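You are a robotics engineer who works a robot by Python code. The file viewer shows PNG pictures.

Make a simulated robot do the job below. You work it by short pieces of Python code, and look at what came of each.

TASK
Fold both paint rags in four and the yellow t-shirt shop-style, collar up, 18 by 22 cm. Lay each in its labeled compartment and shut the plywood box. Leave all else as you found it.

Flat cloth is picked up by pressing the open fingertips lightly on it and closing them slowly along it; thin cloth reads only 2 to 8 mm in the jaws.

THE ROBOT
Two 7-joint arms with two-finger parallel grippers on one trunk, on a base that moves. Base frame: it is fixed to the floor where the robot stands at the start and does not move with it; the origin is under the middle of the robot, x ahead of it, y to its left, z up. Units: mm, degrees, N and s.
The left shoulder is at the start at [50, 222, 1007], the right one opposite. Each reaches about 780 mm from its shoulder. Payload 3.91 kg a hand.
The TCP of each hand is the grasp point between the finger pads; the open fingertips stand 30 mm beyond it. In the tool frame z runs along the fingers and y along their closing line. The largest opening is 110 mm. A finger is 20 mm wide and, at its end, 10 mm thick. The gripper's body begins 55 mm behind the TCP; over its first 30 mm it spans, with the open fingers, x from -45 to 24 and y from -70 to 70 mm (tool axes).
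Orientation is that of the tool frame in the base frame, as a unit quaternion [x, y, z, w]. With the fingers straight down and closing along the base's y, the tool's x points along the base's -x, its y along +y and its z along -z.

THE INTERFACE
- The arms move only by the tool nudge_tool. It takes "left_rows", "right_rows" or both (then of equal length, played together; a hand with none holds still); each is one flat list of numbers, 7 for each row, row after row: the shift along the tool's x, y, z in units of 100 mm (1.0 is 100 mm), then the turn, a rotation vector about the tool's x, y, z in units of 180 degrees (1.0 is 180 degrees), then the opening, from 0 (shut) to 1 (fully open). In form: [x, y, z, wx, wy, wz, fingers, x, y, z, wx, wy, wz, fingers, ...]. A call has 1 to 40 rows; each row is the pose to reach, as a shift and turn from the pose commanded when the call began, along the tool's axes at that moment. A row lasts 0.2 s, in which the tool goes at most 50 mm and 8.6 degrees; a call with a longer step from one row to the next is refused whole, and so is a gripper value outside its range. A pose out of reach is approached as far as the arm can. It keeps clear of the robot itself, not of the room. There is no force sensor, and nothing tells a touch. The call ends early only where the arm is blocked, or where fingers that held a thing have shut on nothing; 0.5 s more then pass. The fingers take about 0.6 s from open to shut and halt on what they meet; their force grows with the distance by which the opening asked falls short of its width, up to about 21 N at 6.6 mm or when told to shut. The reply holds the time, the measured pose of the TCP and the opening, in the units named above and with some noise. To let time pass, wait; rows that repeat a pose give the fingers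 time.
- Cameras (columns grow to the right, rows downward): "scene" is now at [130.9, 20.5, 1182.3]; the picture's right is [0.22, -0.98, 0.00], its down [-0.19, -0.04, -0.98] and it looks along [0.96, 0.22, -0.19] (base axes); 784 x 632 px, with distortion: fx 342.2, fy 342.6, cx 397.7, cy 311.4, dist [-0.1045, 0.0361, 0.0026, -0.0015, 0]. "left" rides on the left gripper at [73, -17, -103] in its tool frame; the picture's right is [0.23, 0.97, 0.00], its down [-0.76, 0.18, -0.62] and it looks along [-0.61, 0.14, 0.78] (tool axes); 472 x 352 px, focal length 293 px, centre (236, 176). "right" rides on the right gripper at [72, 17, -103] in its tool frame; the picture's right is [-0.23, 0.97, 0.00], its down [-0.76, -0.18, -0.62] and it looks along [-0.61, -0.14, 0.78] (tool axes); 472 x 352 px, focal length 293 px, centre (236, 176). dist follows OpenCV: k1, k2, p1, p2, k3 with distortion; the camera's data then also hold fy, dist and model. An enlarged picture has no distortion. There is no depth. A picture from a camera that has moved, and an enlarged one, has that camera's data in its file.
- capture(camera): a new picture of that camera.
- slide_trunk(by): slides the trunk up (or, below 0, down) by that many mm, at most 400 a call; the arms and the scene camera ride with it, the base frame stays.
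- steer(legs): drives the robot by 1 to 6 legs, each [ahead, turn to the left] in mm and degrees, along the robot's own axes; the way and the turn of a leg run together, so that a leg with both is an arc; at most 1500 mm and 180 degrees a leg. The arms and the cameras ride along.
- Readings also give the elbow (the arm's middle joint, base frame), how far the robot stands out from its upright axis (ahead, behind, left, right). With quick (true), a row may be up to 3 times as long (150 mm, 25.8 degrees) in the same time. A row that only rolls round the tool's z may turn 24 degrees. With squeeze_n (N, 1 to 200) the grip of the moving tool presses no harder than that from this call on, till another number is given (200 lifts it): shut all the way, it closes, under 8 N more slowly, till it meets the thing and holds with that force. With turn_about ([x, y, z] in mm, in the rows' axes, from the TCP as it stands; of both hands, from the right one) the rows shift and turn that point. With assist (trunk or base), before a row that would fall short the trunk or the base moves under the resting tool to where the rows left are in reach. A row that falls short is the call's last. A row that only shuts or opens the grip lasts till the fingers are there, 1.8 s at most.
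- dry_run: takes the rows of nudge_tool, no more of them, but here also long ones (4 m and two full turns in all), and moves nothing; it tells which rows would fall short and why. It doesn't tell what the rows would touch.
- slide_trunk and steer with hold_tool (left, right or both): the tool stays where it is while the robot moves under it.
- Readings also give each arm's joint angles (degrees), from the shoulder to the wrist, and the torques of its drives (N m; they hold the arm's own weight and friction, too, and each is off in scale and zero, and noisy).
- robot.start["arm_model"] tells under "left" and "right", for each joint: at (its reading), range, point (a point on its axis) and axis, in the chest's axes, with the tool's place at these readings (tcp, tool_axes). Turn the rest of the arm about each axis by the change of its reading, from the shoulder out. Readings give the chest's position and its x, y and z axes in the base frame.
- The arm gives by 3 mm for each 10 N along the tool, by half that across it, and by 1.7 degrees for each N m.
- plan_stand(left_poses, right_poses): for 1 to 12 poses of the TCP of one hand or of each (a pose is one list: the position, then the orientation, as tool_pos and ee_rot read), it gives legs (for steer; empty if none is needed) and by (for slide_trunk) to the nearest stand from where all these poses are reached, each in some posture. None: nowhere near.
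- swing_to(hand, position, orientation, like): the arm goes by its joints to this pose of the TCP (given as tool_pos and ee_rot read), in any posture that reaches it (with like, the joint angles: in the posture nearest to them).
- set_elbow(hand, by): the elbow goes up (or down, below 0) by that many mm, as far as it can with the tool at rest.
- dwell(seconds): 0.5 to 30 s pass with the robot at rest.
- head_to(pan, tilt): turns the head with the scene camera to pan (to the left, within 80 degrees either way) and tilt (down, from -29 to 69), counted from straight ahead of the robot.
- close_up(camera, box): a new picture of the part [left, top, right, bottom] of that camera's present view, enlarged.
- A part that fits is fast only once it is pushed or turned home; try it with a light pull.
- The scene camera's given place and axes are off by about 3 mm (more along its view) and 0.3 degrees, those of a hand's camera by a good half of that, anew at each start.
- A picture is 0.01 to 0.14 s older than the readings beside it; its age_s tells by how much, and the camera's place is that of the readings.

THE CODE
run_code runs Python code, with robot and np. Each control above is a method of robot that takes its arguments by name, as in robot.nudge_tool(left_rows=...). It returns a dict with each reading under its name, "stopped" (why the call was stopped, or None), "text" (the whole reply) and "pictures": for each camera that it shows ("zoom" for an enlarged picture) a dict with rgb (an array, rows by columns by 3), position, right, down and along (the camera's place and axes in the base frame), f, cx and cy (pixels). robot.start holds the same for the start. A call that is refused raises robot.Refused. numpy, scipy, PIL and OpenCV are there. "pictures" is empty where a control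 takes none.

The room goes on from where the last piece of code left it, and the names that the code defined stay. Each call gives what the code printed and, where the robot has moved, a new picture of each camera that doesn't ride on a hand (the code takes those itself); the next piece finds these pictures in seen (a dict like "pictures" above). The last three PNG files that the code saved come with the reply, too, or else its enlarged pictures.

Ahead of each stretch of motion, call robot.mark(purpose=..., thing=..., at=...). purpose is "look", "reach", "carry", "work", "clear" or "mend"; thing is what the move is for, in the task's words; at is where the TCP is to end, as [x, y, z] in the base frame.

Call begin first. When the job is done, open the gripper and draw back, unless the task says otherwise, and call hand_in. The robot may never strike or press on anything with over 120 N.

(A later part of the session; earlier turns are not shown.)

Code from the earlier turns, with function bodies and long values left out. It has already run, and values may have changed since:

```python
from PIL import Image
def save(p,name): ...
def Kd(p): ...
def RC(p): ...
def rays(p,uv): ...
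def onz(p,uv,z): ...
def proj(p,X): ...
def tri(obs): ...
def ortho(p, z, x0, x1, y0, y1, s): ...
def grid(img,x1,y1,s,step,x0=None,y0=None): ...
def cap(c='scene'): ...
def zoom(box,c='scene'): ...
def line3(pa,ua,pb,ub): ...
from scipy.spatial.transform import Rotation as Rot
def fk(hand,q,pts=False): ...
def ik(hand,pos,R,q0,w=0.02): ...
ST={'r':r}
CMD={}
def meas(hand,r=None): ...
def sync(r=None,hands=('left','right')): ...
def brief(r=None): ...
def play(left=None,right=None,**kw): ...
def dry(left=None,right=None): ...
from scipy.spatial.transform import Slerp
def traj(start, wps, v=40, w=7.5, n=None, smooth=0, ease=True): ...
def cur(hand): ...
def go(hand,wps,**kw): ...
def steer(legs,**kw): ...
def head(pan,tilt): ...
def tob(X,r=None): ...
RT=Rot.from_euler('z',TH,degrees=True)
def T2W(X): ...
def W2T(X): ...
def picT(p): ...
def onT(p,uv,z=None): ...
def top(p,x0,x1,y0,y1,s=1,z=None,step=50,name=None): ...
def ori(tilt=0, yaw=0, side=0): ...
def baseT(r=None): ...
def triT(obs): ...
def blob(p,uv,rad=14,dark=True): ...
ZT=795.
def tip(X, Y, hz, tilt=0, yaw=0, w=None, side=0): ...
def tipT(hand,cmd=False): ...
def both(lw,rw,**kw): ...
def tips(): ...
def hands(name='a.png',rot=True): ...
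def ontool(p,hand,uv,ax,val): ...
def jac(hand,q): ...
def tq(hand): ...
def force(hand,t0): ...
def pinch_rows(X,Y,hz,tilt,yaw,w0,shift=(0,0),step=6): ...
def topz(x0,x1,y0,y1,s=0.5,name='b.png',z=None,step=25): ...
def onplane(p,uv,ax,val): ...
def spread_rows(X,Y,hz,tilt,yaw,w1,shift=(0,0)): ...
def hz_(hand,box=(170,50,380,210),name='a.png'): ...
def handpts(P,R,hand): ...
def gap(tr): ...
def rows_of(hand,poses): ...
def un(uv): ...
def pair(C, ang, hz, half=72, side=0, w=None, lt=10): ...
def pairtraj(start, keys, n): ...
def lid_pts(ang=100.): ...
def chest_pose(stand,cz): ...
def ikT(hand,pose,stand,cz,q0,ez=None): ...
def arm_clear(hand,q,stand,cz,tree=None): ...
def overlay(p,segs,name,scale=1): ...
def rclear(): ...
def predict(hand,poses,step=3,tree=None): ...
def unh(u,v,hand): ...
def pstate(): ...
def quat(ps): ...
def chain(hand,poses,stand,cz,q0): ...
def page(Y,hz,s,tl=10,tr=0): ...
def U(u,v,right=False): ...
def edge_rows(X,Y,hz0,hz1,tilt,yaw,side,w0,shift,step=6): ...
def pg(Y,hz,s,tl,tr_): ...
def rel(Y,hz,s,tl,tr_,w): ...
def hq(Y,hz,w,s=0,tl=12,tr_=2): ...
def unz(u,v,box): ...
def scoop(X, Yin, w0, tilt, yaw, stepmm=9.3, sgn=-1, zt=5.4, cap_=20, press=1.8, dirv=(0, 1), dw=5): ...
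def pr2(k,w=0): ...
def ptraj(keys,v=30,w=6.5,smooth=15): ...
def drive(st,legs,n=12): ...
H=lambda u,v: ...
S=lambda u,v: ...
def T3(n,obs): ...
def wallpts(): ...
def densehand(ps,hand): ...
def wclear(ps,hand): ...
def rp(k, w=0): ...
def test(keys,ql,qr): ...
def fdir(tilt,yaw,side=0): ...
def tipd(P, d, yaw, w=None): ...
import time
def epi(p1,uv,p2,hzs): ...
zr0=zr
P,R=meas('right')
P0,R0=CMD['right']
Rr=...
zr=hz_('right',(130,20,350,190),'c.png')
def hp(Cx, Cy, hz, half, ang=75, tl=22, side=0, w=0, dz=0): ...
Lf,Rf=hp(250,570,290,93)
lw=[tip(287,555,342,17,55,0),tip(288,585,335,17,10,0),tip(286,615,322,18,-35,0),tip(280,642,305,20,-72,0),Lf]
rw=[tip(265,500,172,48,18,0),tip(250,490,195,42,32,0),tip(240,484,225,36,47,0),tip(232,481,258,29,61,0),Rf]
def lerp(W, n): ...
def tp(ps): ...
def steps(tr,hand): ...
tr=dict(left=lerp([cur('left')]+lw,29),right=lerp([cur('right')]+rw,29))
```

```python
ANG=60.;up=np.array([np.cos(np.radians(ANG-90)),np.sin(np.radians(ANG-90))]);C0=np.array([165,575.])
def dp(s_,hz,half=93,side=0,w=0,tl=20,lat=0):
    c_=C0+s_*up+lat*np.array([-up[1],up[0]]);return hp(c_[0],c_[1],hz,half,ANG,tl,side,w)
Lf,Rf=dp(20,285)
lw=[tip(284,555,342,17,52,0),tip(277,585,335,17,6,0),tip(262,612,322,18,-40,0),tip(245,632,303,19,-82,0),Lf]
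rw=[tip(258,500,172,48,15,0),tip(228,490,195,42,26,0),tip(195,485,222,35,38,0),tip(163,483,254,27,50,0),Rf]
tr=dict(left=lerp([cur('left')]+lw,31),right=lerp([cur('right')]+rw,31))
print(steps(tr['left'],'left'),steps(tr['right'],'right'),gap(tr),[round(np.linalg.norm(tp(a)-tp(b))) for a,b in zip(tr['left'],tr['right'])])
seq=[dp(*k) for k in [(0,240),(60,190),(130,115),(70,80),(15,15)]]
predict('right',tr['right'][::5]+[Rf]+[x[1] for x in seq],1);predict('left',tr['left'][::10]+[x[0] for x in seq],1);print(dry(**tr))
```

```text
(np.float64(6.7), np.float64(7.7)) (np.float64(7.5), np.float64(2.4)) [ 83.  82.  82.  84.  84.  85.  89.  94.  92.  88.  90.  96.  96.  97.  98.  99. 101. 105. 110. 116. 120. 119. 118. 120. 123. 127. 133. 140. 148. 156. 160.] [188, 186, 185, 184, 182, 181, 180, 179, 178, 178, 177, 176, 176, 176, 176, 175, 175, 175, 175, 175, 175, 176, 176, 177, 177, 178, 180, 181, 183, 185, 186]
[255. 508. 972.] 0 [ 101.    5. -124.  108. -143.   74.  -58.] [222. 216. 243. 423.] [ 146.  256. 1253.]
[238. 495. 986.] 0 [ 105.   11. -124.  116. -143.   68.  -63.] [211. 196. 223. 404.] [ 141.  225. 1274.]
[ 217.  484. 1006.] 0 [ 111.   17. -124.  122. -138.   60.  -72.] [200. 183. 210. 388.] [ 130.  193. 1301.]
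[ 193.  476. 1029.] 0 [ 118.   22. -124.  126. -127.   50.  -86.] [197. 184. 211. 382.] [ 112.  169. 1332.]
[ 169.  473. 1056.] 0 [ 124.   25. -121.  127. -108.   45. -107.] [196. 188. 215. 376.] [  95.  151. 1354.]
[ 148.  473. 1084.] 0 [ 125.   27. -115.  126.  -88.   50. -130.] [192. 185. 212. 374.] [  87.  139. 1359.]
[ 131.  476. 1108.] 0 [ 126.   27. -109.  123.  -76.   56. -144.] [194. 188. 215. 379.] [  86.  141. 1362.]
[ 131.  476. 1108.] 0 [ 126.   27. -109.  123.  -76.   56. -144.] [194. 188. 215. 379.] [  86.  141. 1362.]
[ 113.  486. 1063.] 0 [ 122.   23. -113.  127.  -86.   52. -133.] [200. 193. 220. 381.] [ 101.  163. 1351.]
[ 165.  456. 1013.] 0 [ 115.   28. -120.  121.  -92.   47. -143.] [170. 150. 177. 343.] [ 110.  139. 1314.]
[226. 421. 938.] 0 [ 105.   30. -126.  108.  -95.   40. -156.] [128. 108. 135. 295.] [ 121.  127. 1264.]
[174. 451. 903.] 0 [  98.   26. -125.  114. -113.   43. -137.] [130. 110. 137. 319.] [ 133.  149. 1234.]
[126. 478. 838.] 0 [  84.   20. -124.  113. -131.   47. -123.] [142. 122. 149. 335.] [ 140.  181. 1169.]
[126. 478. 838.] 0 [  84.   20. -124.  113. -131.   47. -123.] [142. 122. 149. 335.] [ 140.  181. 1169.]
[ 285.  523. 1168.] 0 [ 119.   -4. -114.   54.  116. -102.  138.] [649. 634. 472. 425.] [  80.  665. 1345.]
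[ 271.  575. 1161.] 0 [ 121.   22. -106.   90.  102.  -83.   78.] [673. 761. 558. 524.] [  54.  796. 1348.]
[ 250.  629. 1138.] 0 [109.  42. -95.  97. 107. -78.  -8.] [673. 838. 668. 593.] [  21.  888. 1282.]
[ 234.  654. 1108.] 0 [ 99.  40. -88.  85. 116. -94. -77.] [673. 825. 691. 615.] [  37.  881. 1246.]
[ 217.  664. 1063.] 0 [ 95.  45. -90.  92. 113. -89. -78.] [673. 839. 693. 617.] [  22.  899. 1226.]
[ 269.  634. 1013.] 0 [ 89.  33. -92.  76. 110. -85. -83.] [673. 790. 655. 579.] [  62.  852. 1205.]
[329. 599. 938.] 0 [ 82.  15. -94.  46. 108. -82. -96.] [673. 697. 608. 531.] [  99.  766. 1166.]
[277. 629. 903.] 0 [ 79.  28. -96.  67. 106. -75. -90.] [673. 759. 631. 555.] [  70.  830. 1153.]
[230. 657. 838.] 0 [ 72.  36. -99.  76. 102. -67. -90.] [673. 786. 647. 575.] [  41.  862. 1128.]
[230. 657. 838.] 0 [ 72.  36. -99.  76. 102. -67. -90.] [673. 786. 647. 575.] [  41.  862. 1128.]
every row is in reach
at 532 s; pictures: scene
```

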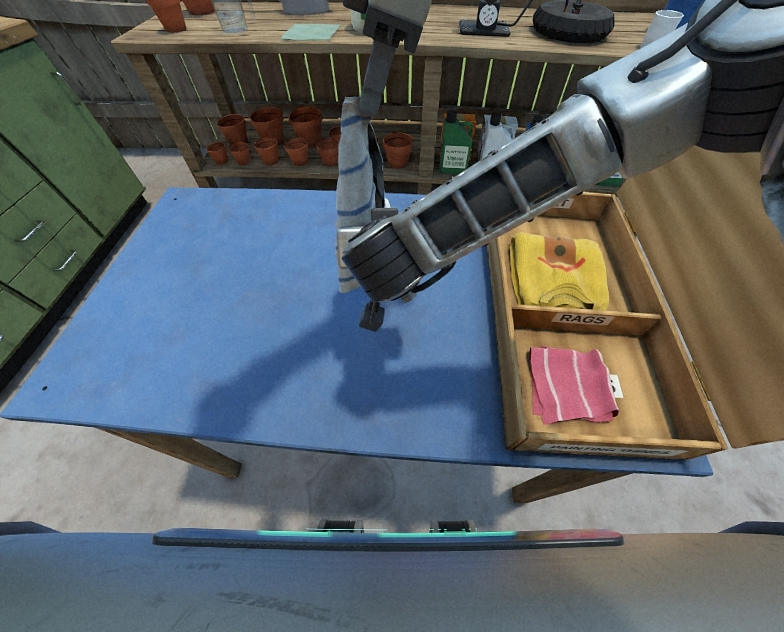

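```python
robot.mark(purpose='work',thing='white paint rag',at=Rf[0].round().tolist())
play(**tr);tips();print(rclear())
time.sleep(2)
z2=zoom((170,130,450,400));Image.fromarray(np.asarray(z2['rgb']).astype(np.uint8)).save('a.png');hands('b.png')
```

```text
t 539.1 l [228.8 645.7 285.4] d [0.  0.1 0.4] w 2.0 | r [135.5 484.3 285.6] d [-0.4 -0.1  0.6] w 2.0
(array([208., 214., 241., 381.]), array([  72.,  151., 1387.]))
at 541 s; pictures: scene, a.png, b.png
```

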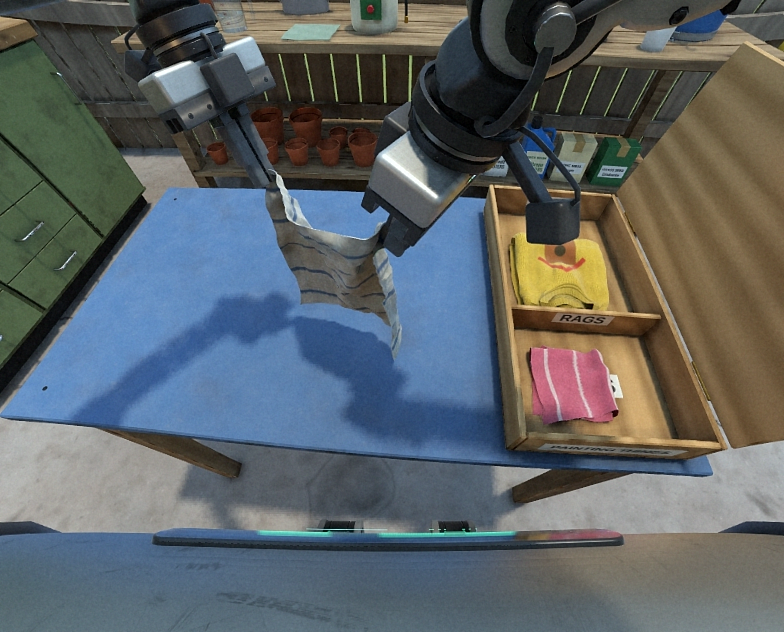

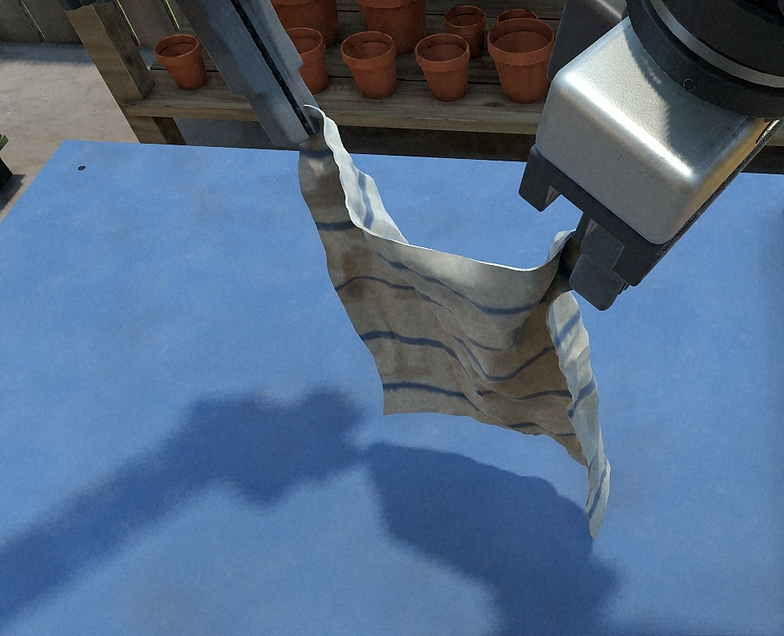

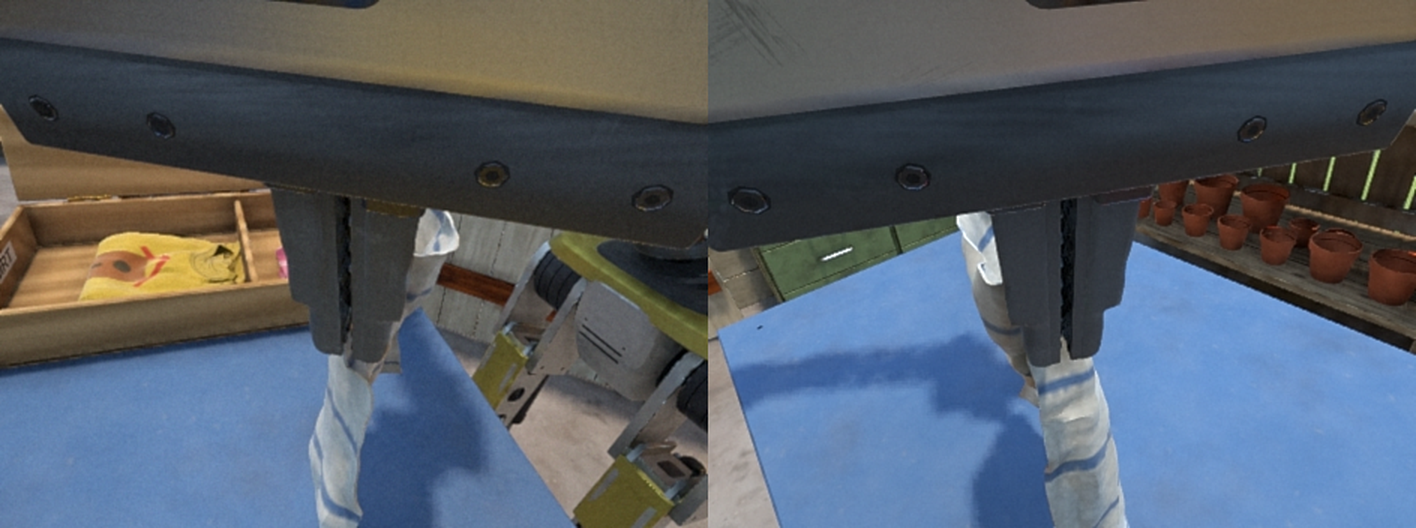

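```python
Lf,Rf=dp(5,272,103)
tr=both([Lf],[Rf],v=8);play(**tr);tips()
time.sleep(2)
z2=zoom((220,150,460,400));Image.fromarray(np.asarray(z2['rgb']).astype(np.uint8)).save('a.png');a,b=hands('b.png')
```

```text
t 541.7 l [220.2 662.  272.2] d [-0.6  0.3  0.2] w 2.0 | r [117.3 483.1 272.3] d [-0.6 -0.2  0.3] w 2.0
at 543 s; pictures: scene, a.png, b.png
```

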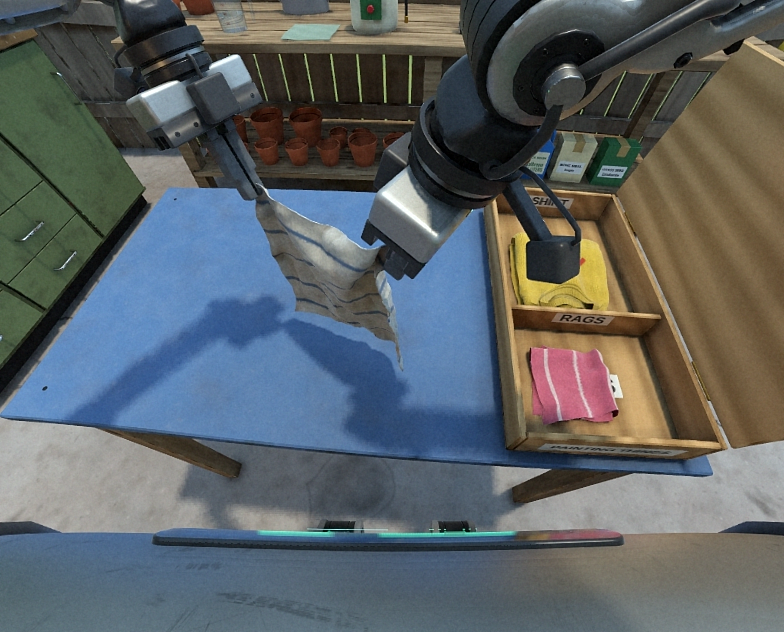

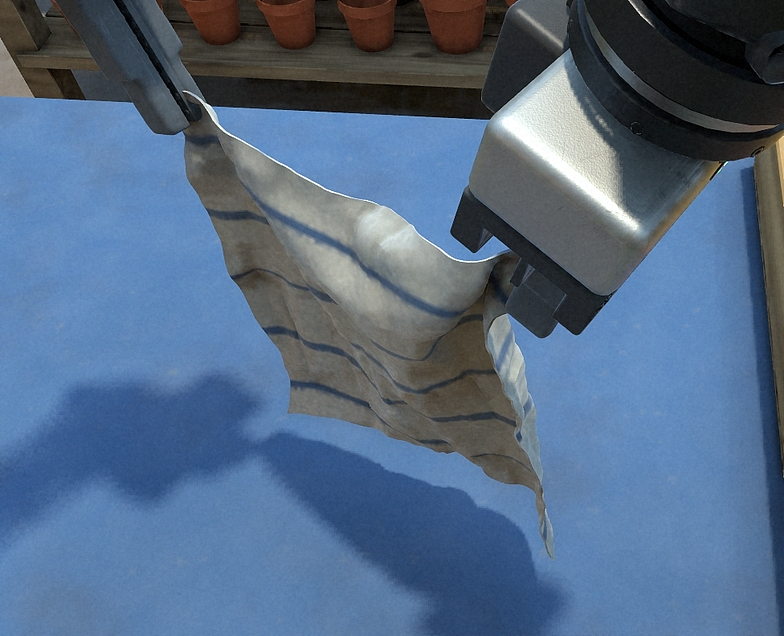

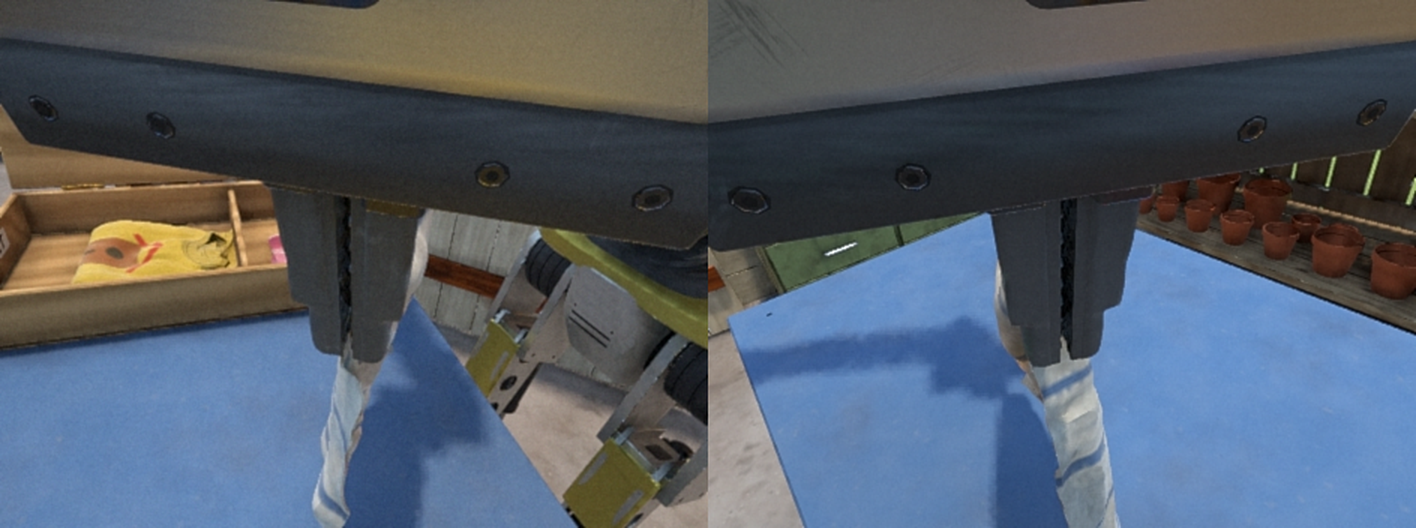

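```python
Lf,Rf=dp(0,268,111)
tr=both([Lf],[Rf],v=6);play(**tr);tips()
time.sleep(2)
z2=zoom((220,150,460,400));Image.fromarray(np.asarray(z2['rgb']).astype(np.uint8)).save('a.png');a,b=hands('b.png')
```

```text
t 544.1 l [220.4 671.3 268.4] d [-0.1  0.2  0.4] w 2.0 | r [109.1 479.2 268. ] d [-0.4  0.4  0. ] w 2.0
at 544 s; pictures: scene, a.png, b.png
```

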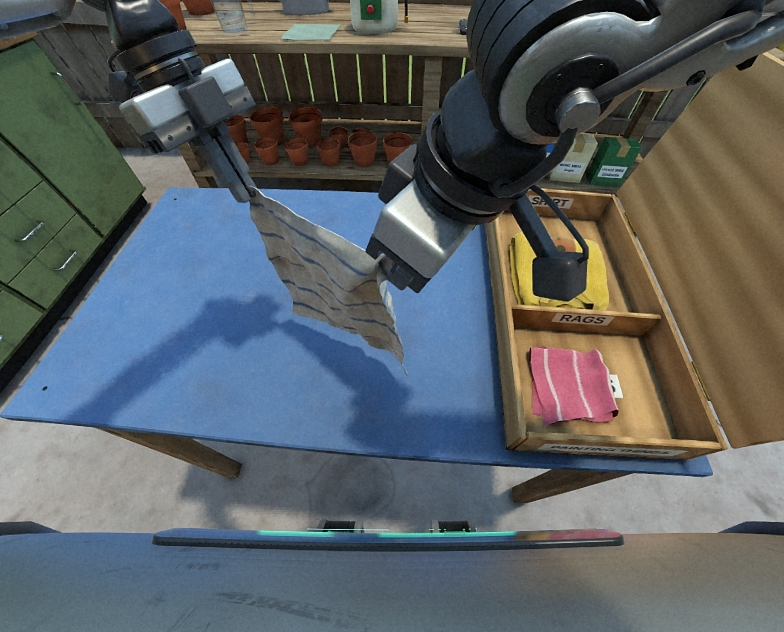

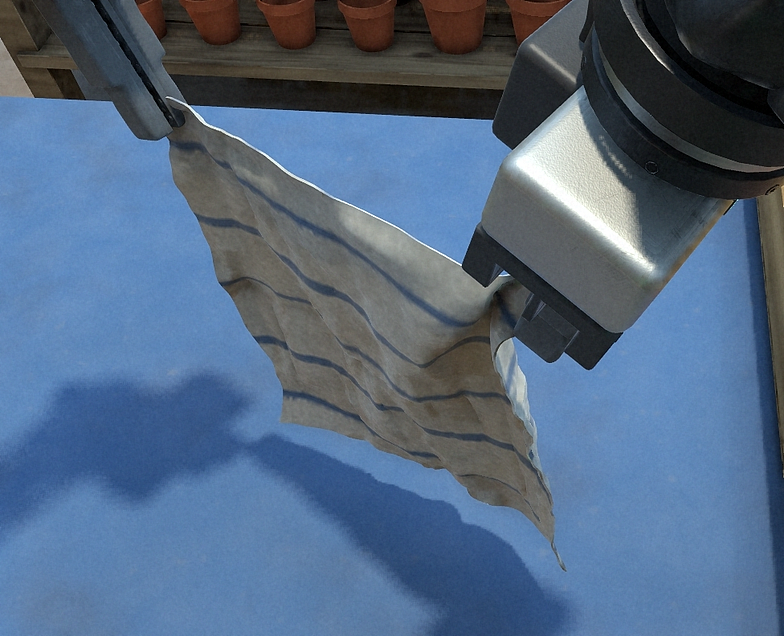

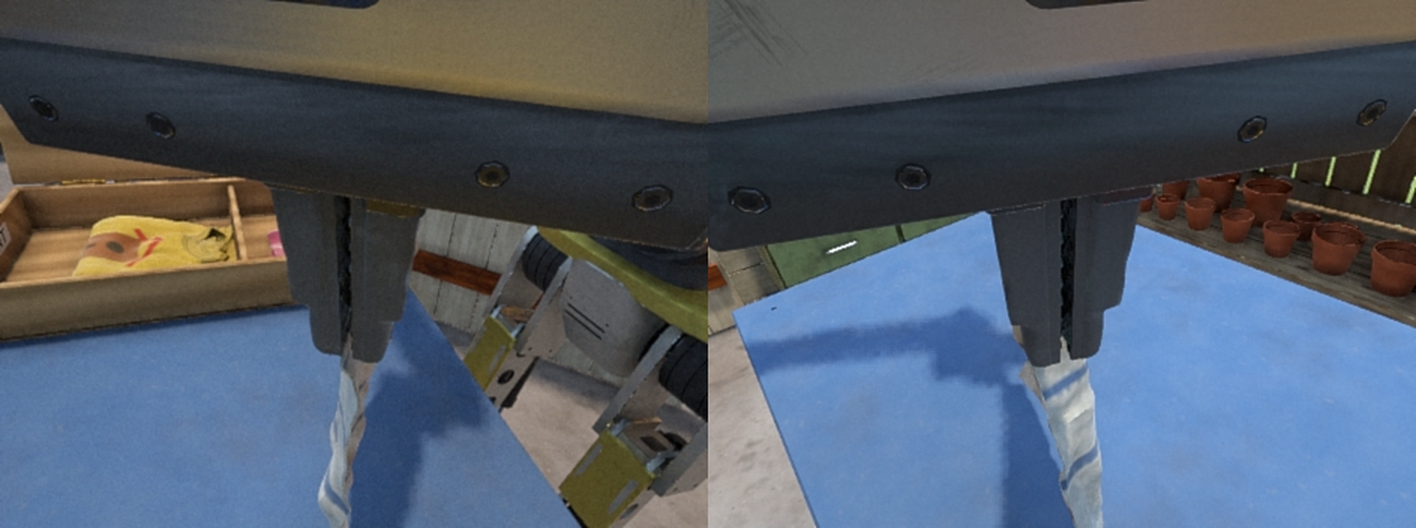

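```python
def ons(p,uv,s_):
    pT=picT(p);v_=rays(pT,uv);o=pT['position'];t_=(s_-(o[:2]-C0)@up)/(v_[:,:2]@up);return o+v_*t_[:,None]-[0,0,ZT]
lat=np.array([-up[1],up[0]])
def SL(P): P=np.atleast_2d(P);return np.c_[(P[:,:2]-C0)@up,(P[:,:2]-C0)@lat,P[:,2]].round(1)
for s_ in (-20,0,20): print(s_,SL(ons(z2,[(281,422),(365,440),(445,470),(510,507),(566,571)],s_)).tolist())
sh=onplane(z2,[(238,442),(250,452),(573,608)],2,ZT+5.4);sun=(tipT('left')-sh[0]);sun/=sun[2];print('sun',sun.round(2))
for uv,s0 in [((281,422),sh[1]),((566,571),sh[2])]:
    pT=picT(z2);v_=rays(pT,[uv])[0];o=pT['position']-[0,0,ZT];A=np.c_[v_,-sun];t_=np.linalg.lstsq(A,s0-o,rcond=None)[0];print(SL(o+v_*t_[0]),SL(s0+sun*t_[1]))
```

```text
-20 [[-20.0, 97.8, 41.1], [-20.0, 8.5, 98.1], [-20.0, -55.4, 124.6], [-20.0, -99.3, 128.7], [-20.0, -135.8, 92.7]]
0 [[-0.0, 138.6, -18.8], [-0.0, 38.1, 45.3], [-0.0, -33.8, 75.1], [-0.0, -83.2, 79.7], [-0.0, -124.2, 39.2]]
20 [[20.0, 179.3, -78.7], [20.0, 67.7, -7.5], [20.0, -12.1, 25.6], [20.0, -67.0, 30.6], [20.0, -112.6, -14.3]]
sun [ 0.1 -0.1  1. ]
[[-16.8 104.3  31.5]] [[-35.2 119.4  35.6]]
[[  -3.1 -126.    47.6]] [[  -0.2 -138.4   46. ]]
at 544 s; pictures: none, as the robot has not moved
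```

```python
K=[dp(4,245,111),dp(22,222,111),dp(60,186,111),dp(100,148,111),dp(132,118,111)]
tr=both([k[0] for k in K],[k[1] for k in K],v=18,smooth=10);assert 'every row' in dry(**tr);predict('right',tr['right'],5)
robot.mark(purpose='work',thing='white paint rag',at=K[-1][1][0].round().tolist())
play(**tr);tips();print(rclear())
zz=topz(40,400,380,760,s=0.45,name='a.png',z=ZT+7);a,b=hands('b.png')
```

```text
[ 106.  469. 1083.] 0 [ 133.   24. -118.  130.  -78.   46. -137.] [211. 219. 246. 368.] [  71.  155. 1390.]
[ 150.  444. 1017.] 0 [ 124.   26. -128.  125.  -90.   40. -140.] [191. 181. 208. 332.] [  95.  145. 1350.]
[204. 413. 958.] 0 [ 115.   29. -134.  115.  -93.   35. -152.] [160. 140. 167. 291.] [ 110.  132. 1307.]
[219. 404. 941.] 0 [ 112.   29. -135.  112.  -92.   33. -156.] [150. 130. 157. 280.] [ 114.  130. 1295.]
t 547.5 l [334.6 604.6 118.1] d [-0.2 -0.6  0.1] w 2.0 | r [224.2 413.6 117.9] d [ 0.4  0.7 -0.1] w 2.0
(array([122., 102., 129., 282.]), array([ 114.,  115., 1270.]))
at 548 s; pictures: scene, a.png, b.png
```

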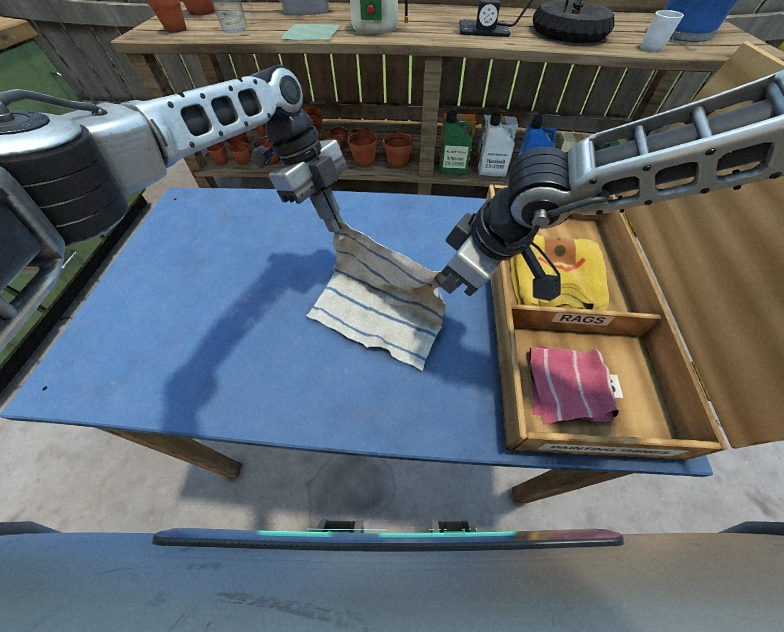

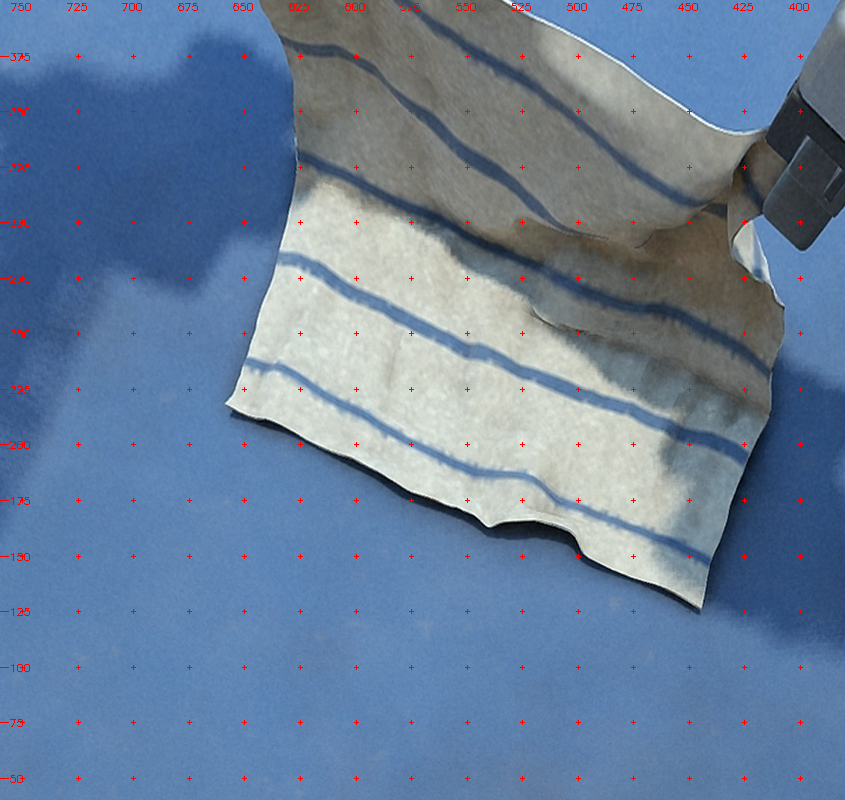

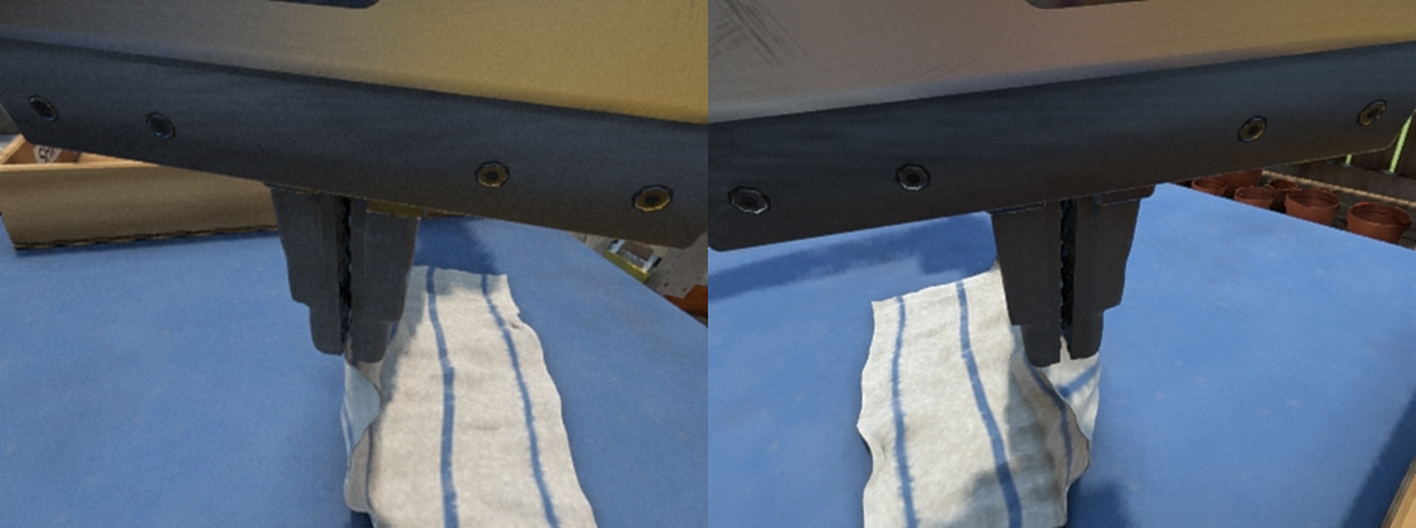

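```python
cR=onplane(a,[U(505,276)],2,ZT+8)[0];cL=onplane(b,[U(872,302,True)],2,ZT+8)[0];print(cR.round(1),cL.round(1))
cL=(cL[:2]+np.array([217,657]))/2;cR=(cR[:2]+np.array([126,445]))/2
Ce=(cL+cR)/2;Ae=np.degrees(np.arctan2(*(cL-cR)[::-1]));print(Ce,Ae,np.linalg.norm(cL-cR))
ue=np.array([np.cos(np.radians(Ae-90)),np.sin(np.radians(Ae-90))])
def dq(s_,hz,half=109,side=0,w=0,tl=20,f=1.):
    c1=Ce+s_*ue;c0=C0+(s_+17)*up;c_=c1*f+c0*(1-f);return hp(c_[0],c_[1],hz,half,ANG+(Ae-ANG)*f,tl,side,w)
K=[dq(88,108,111,4,f=.35),dq(55,82,111,10,f=.7),dq(28,48,110,16,f=.95),dq(14,20,109,20,tl=17)]
tr=both([k[0] for k in K],[k[1] for k in K],v=16,smooth=10);d=dry(**tr);print(d);assert 'every row' in d;predict('right',tr['right'],4)
print([(RT.inv()*k[1]).apply([0,0,1]).round(2) for k in K[-1]])
robot.mark(purpose='work',thing='white paint rag',at=K[-1][1][0].round().tolist())
play(**tr);tips();print(rclear())
zz=topz(40,400,380,760,s=0.45,name='a.png',z=ZT+8);a,b=hands('b.png')
```

```text
[127.9 439.7   8. ] [221.8 662.    8. ]
[173.2 550.9] 66.94039764799174 236.0387666784475
every row is in reach
[213. 406. 939.] 0 [ 107.   33. -129.  113.  -99.   39. -154.] [123. 103. 130. 282.] [ 114.  116. 1271.]
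[174. 422. 909.] 0 [ 100.   29. -127.  120. -124.   48. -135.] [119.  99. 126. 293.] [ 126.  132. 1241.]
[144. 434. 869.] 0 [  90.   24. -128.  122. -142.   58. -124.] [126. 106. 133. 299.] [ 137.  159. 1196.]
[131. 441. 842.] 0 [  85.   18. -129.  120. -146.   65. -120.] [152. 132. 159. 309.] [ 142.  190. 1171.]
[array([ 0.2, -0.4, -0.9]), array([ 0.4,  0.1, -0.9])]
t 550.5 l [228.7 645.6  20.5] d [-0.  -0.1  0.5] w 2.0 | r [143.5 446.   19.9] d [ 0.1  0.9 -0.1] w 2.0
(array([156., 136., 163., 311.]), array([ 143.,  194., 1172.]))
at 551 s; pictures: scene, a.png, b.png
```

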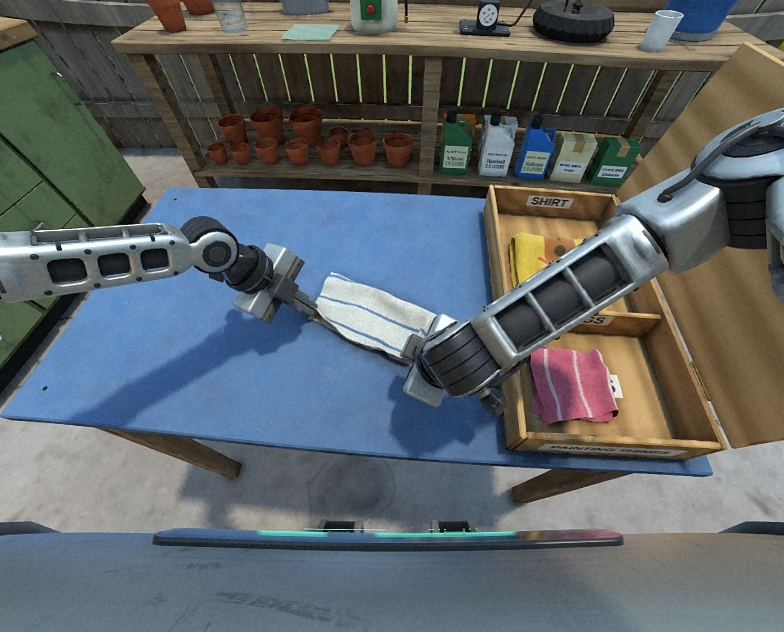

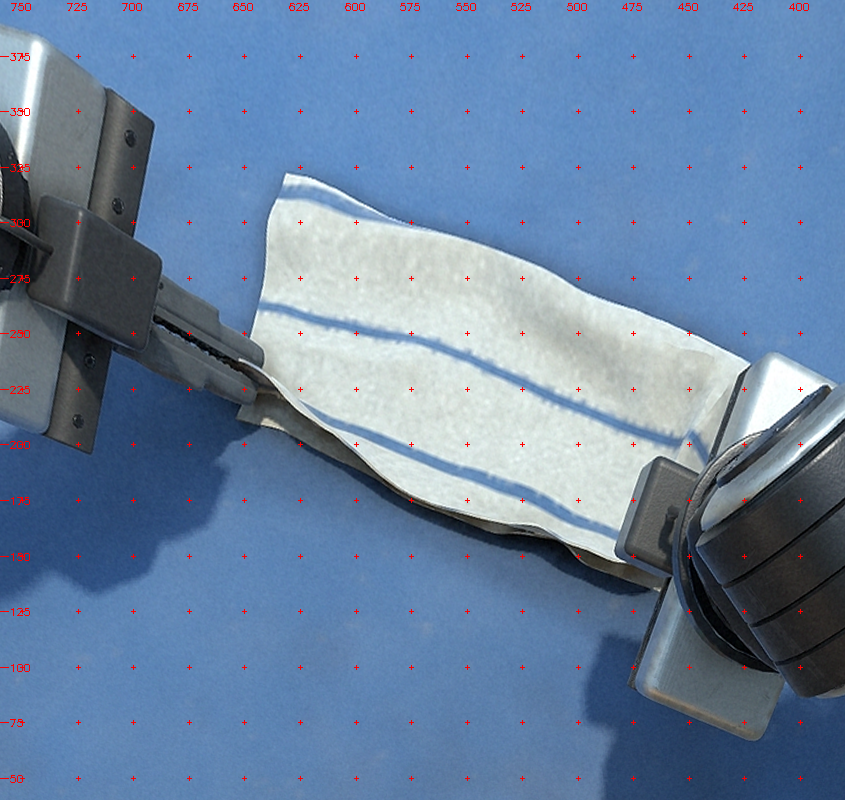

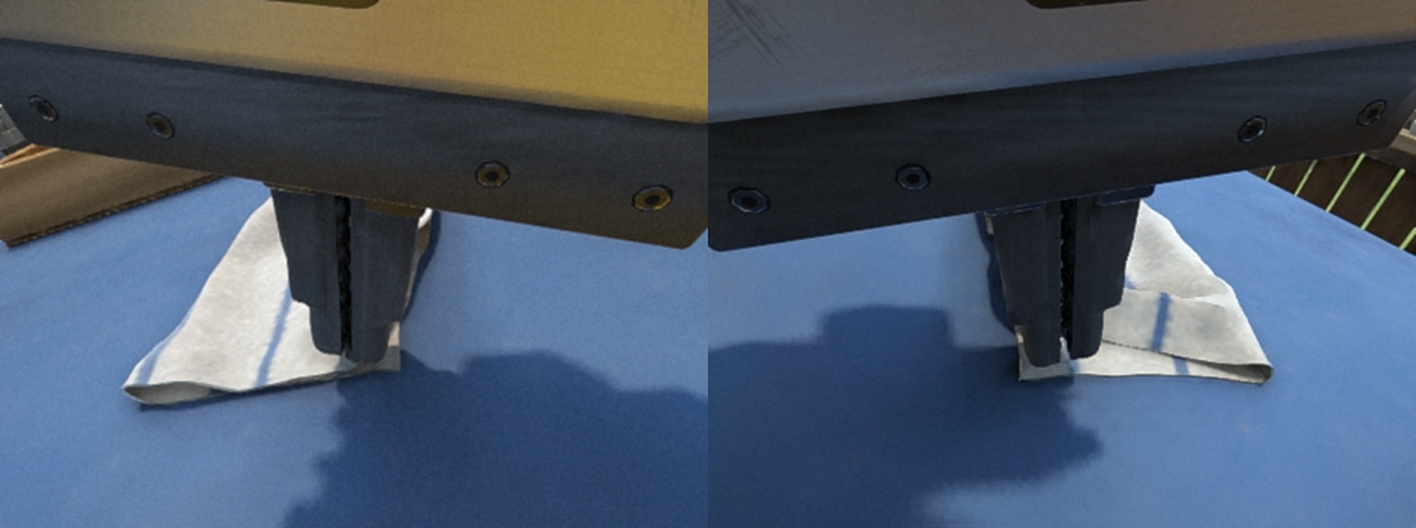

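```python
zr=hz_('right',(80,70,290,225),'a.png');zl=hz_('left',(180,70,400,230),'b.png')
```

```text
at 551 s; pictures: a.png, b.png
```

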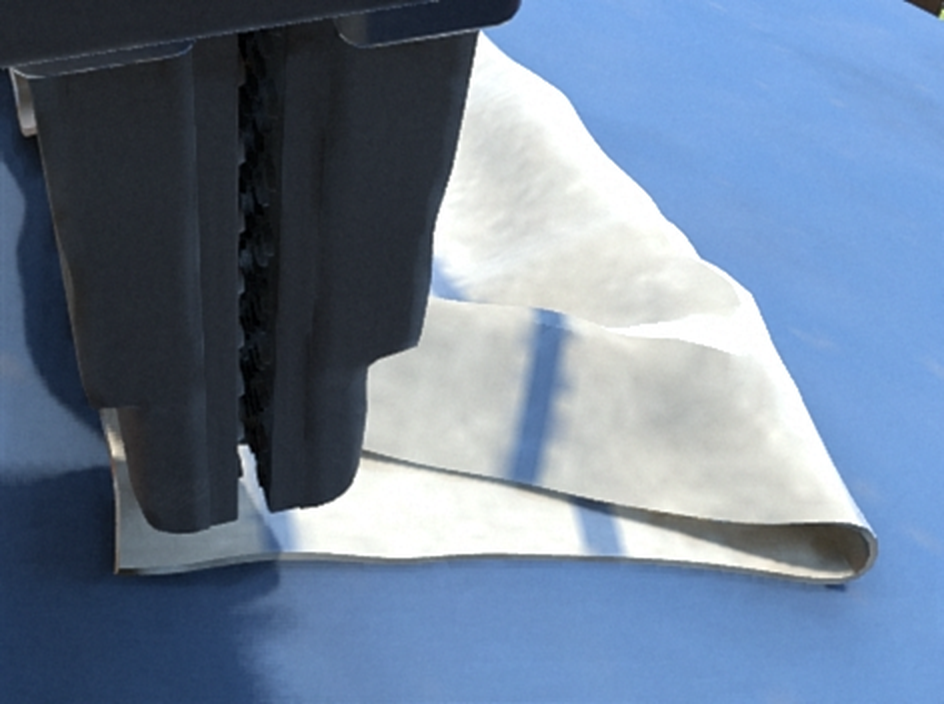

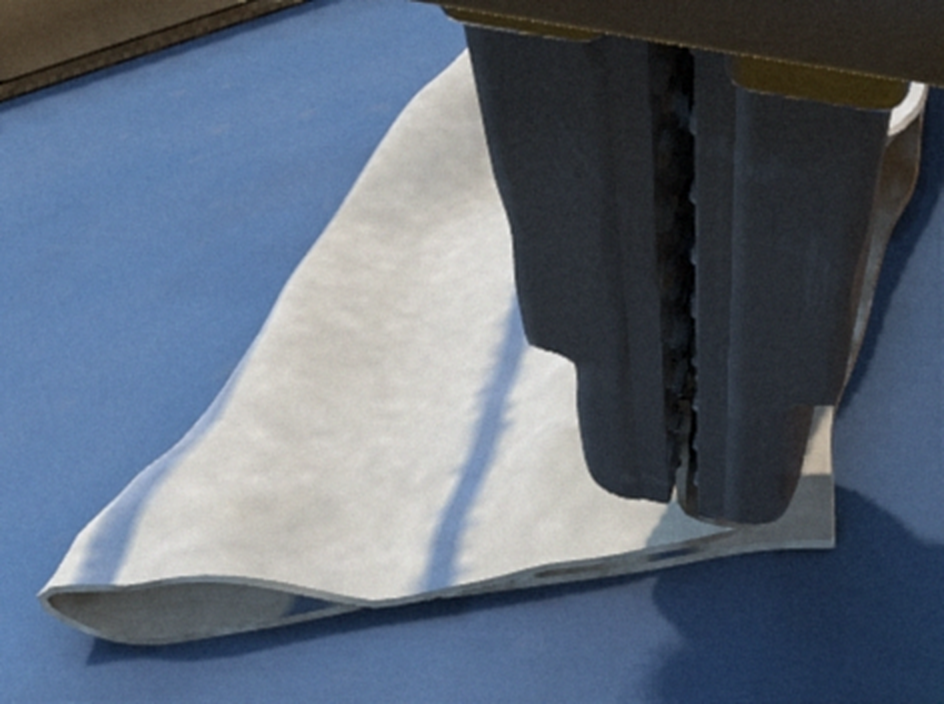

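```python
le=np.array([-ue[1],ue[0]])
def dq2(s_,hz,hl,hr,side,w,tl=17):
    c_=Ce+s_*ue+le*(hl-hr)/2;return hp(c_[0],c_[1],hz,(hl+hr)/2,Ae,tl,side,w)
K=[dq2(14,19,109,114,20,0),dq2(13,18,109,119,20,0),dq2(12,17.5,109,120,20,0),dq2(10,19,109,120,20,15),dq2(5,21,110,121,20,26),dq2(0,24,113,124,20,34),dq2(-6,32,119,130,18,36),dq2(-10,46,126,137,16,36),dq2(-12,60,131,142,14,36)]
tr=dict(left=[k[0] for k in K],right=[k[1] for k in K]);assert 'every row' in dry(**tr);predict('right',tr['right'],8)
robot.mark(purpose='clear',thing='white paint rag',at=K[-1][1][0].round().tolist())
play(**tr);tips();print(rclear())
zz=topz(40,400,380,760,s=0.45,name='a.png',z=ZT+8);a,b=hands('b.png')
```

```text
[129. 436. 841.] 0 [  85.   18. -130.  120. -147.   65. -119.] [150. 130. 157. 304.] [ 142.  188. 1172.]
[ 97. 420. 883.] 0 [  91.   24. -128.  132. -141.   64. -120.] [125. 105. 132. 292.] [ 137.  157. 1202.]
[ 97. 420. 883.] 0 [  91.   24. -128.  132. -141.   64. -120.] [125. 105. 132. 292.] [ 137.  157. 1202.]
t 552.9 l [213.  676.4  60.6] d [-0.4  0.2  0.6] w 37.1 | r [106.1 425.8  60.4] d [-0.5  0.9  0.4] w 34.3
(array([128., 108., 135., 295.]), array([ 138.,  160., 1201.]))
at 553 s; pictures: scene, a.png, b.png
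```

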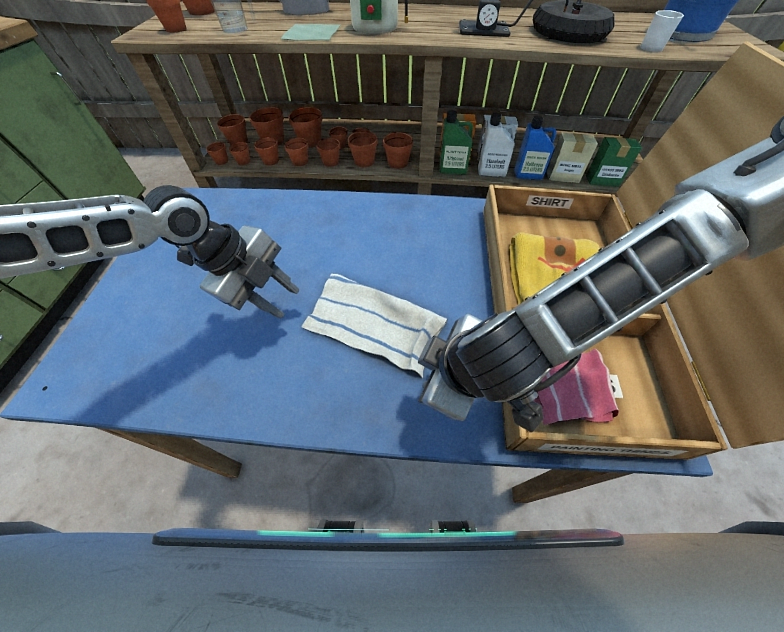

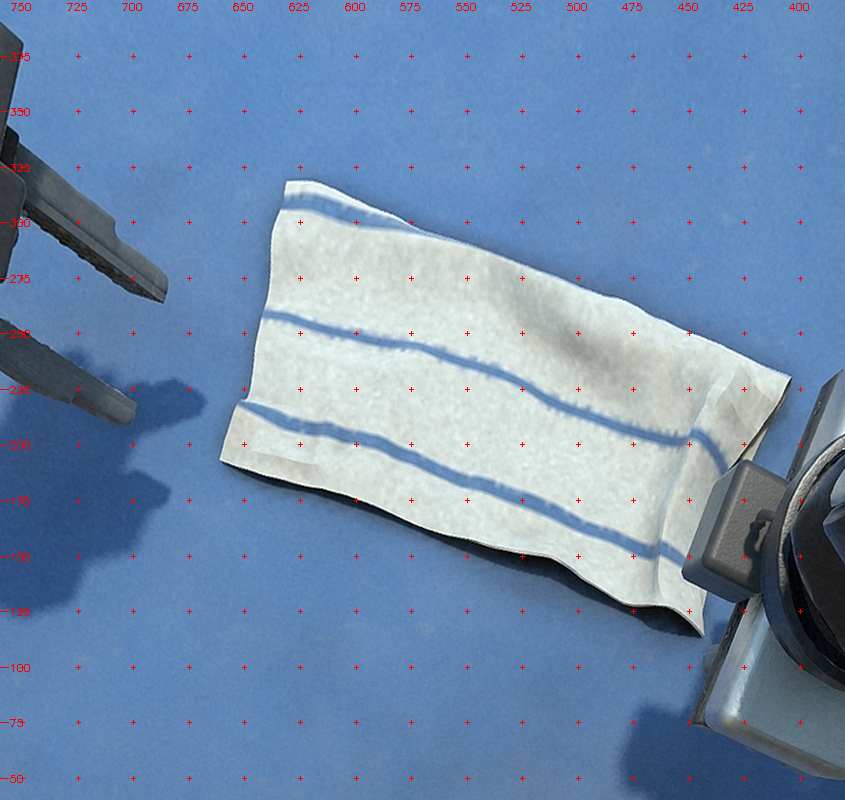

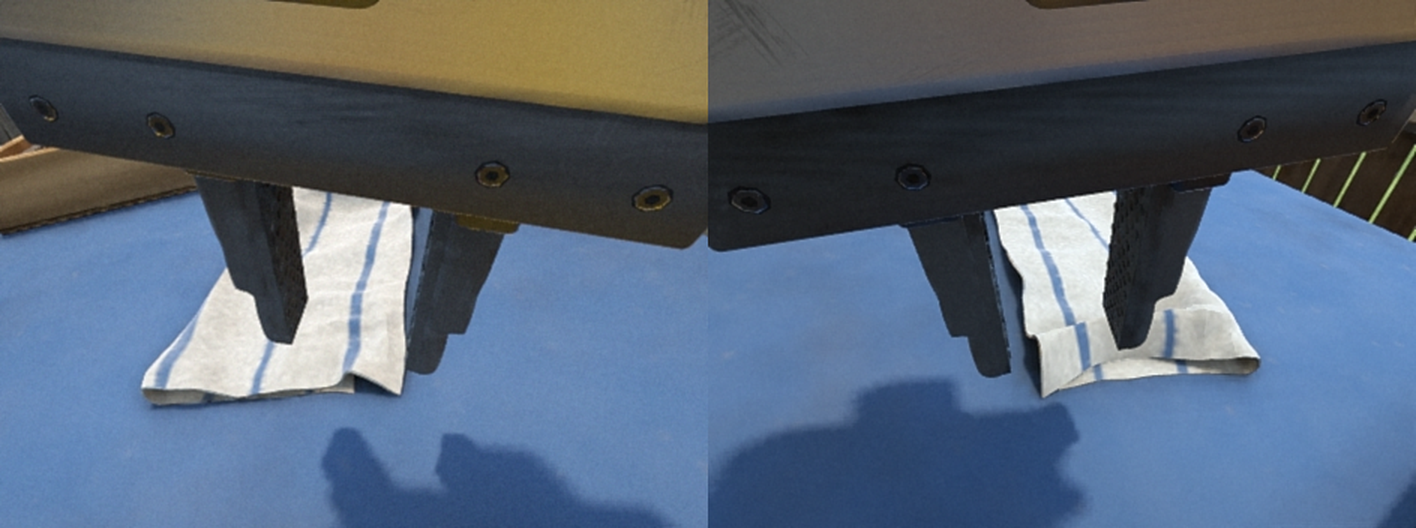

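```python
zl=hz_('left',(170,60,400,230),'a.png');zr=hz_('right',(80,60,290,220),'b.png')
print('L cam: bottom corner, top corner, fold',onplane(a,[U(353,392),U(401,394),U(148,402)],2,ZT+7).round(1))
print('R cam: top corner, stripe, fold',onplane(b,[U(1042,397,True),U(1098,380,True),U(1257,372,True)],2,ZT+7).round(1))
st=drive(baseT(),[(0,-27)])[-1];cz=ST['r']['chest position'][2];print(baseT(),st,cz)
ql=np.array([70,10,-100,80,70,-80,-110.]);qr=np.array([95,30,-120,120,-100,60,-80.])
test([((123,274,0,185,35,0,6,16),0),((123,270,0,130,35,0,6,16),0),((123,228,0,100,35,0,6,16),0),((123,166,0,34,35,-6,6,16),0),((123,148,0,38,35,-6,6,16),32)],ql,qr)
```

```text
L cam: bottom corner, top corner, fold [[218.3 650.5   7. ]
 [197.9 658.8   7. ]
 [318.2 622.3   7. ]]
R cam: top corner, stripe, fold [[118.  440.5   7. ]
 [147.9 436.7   7. ]
 [231.7 401.5   7. ]]
[-216.7  459.4    4.6] [-216.7  459.4  -22.4] 1208.6
(123, 274, 0, 185) 0 [ 84.  10. -84.  85.  89. -94. -82.] 0 [ 110.   29. -113.  130. -101.   65. -100.] [115.  95. 116. 211.] [ -67.   21. 1296.] wall 112 112 gap [16.]
(123, 270, 0, 130) 0 [ 79.   9. -88.  83.  85. -89. -84.] 0 [ 103.   27. -119.  128. -112.   63.  -96.] [ 80.  60.  83. 197.] [ -54.   21. 1261.] wall 60 60 gap [16.]
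(123, 228, 0, 100) 0 [ 76.  -0. -89.  69.  83. -86. -88.] 0 [ 101.   34. -124.  126. -117.   58. -101.] [ 79.  59.  67. 151.] [ -79.   -3. 1246.] wall 67 62 gap [16.]
(123, 166, 0, 34) 0 [ 70. -12. -91.  47.  80. -74. -98.] 0 [  94.   37. -132.  119. -129.   55. -104.] [66. 46. 45. 87.] [ -89.  -13. 1214.] wall 54 36 gap [16.]
(123, 148, 0, 38) 0 [  70.  -18.  -90.   38.   81.  -74. -102.] 0 [  96.   40. -133.  119. -128.   53. -107.] [80. 60. 47. 70.] [-102.  -21. 1220.] wall 54 39 gap [16.]
at 553 s; pictures: a.png, b.png
```

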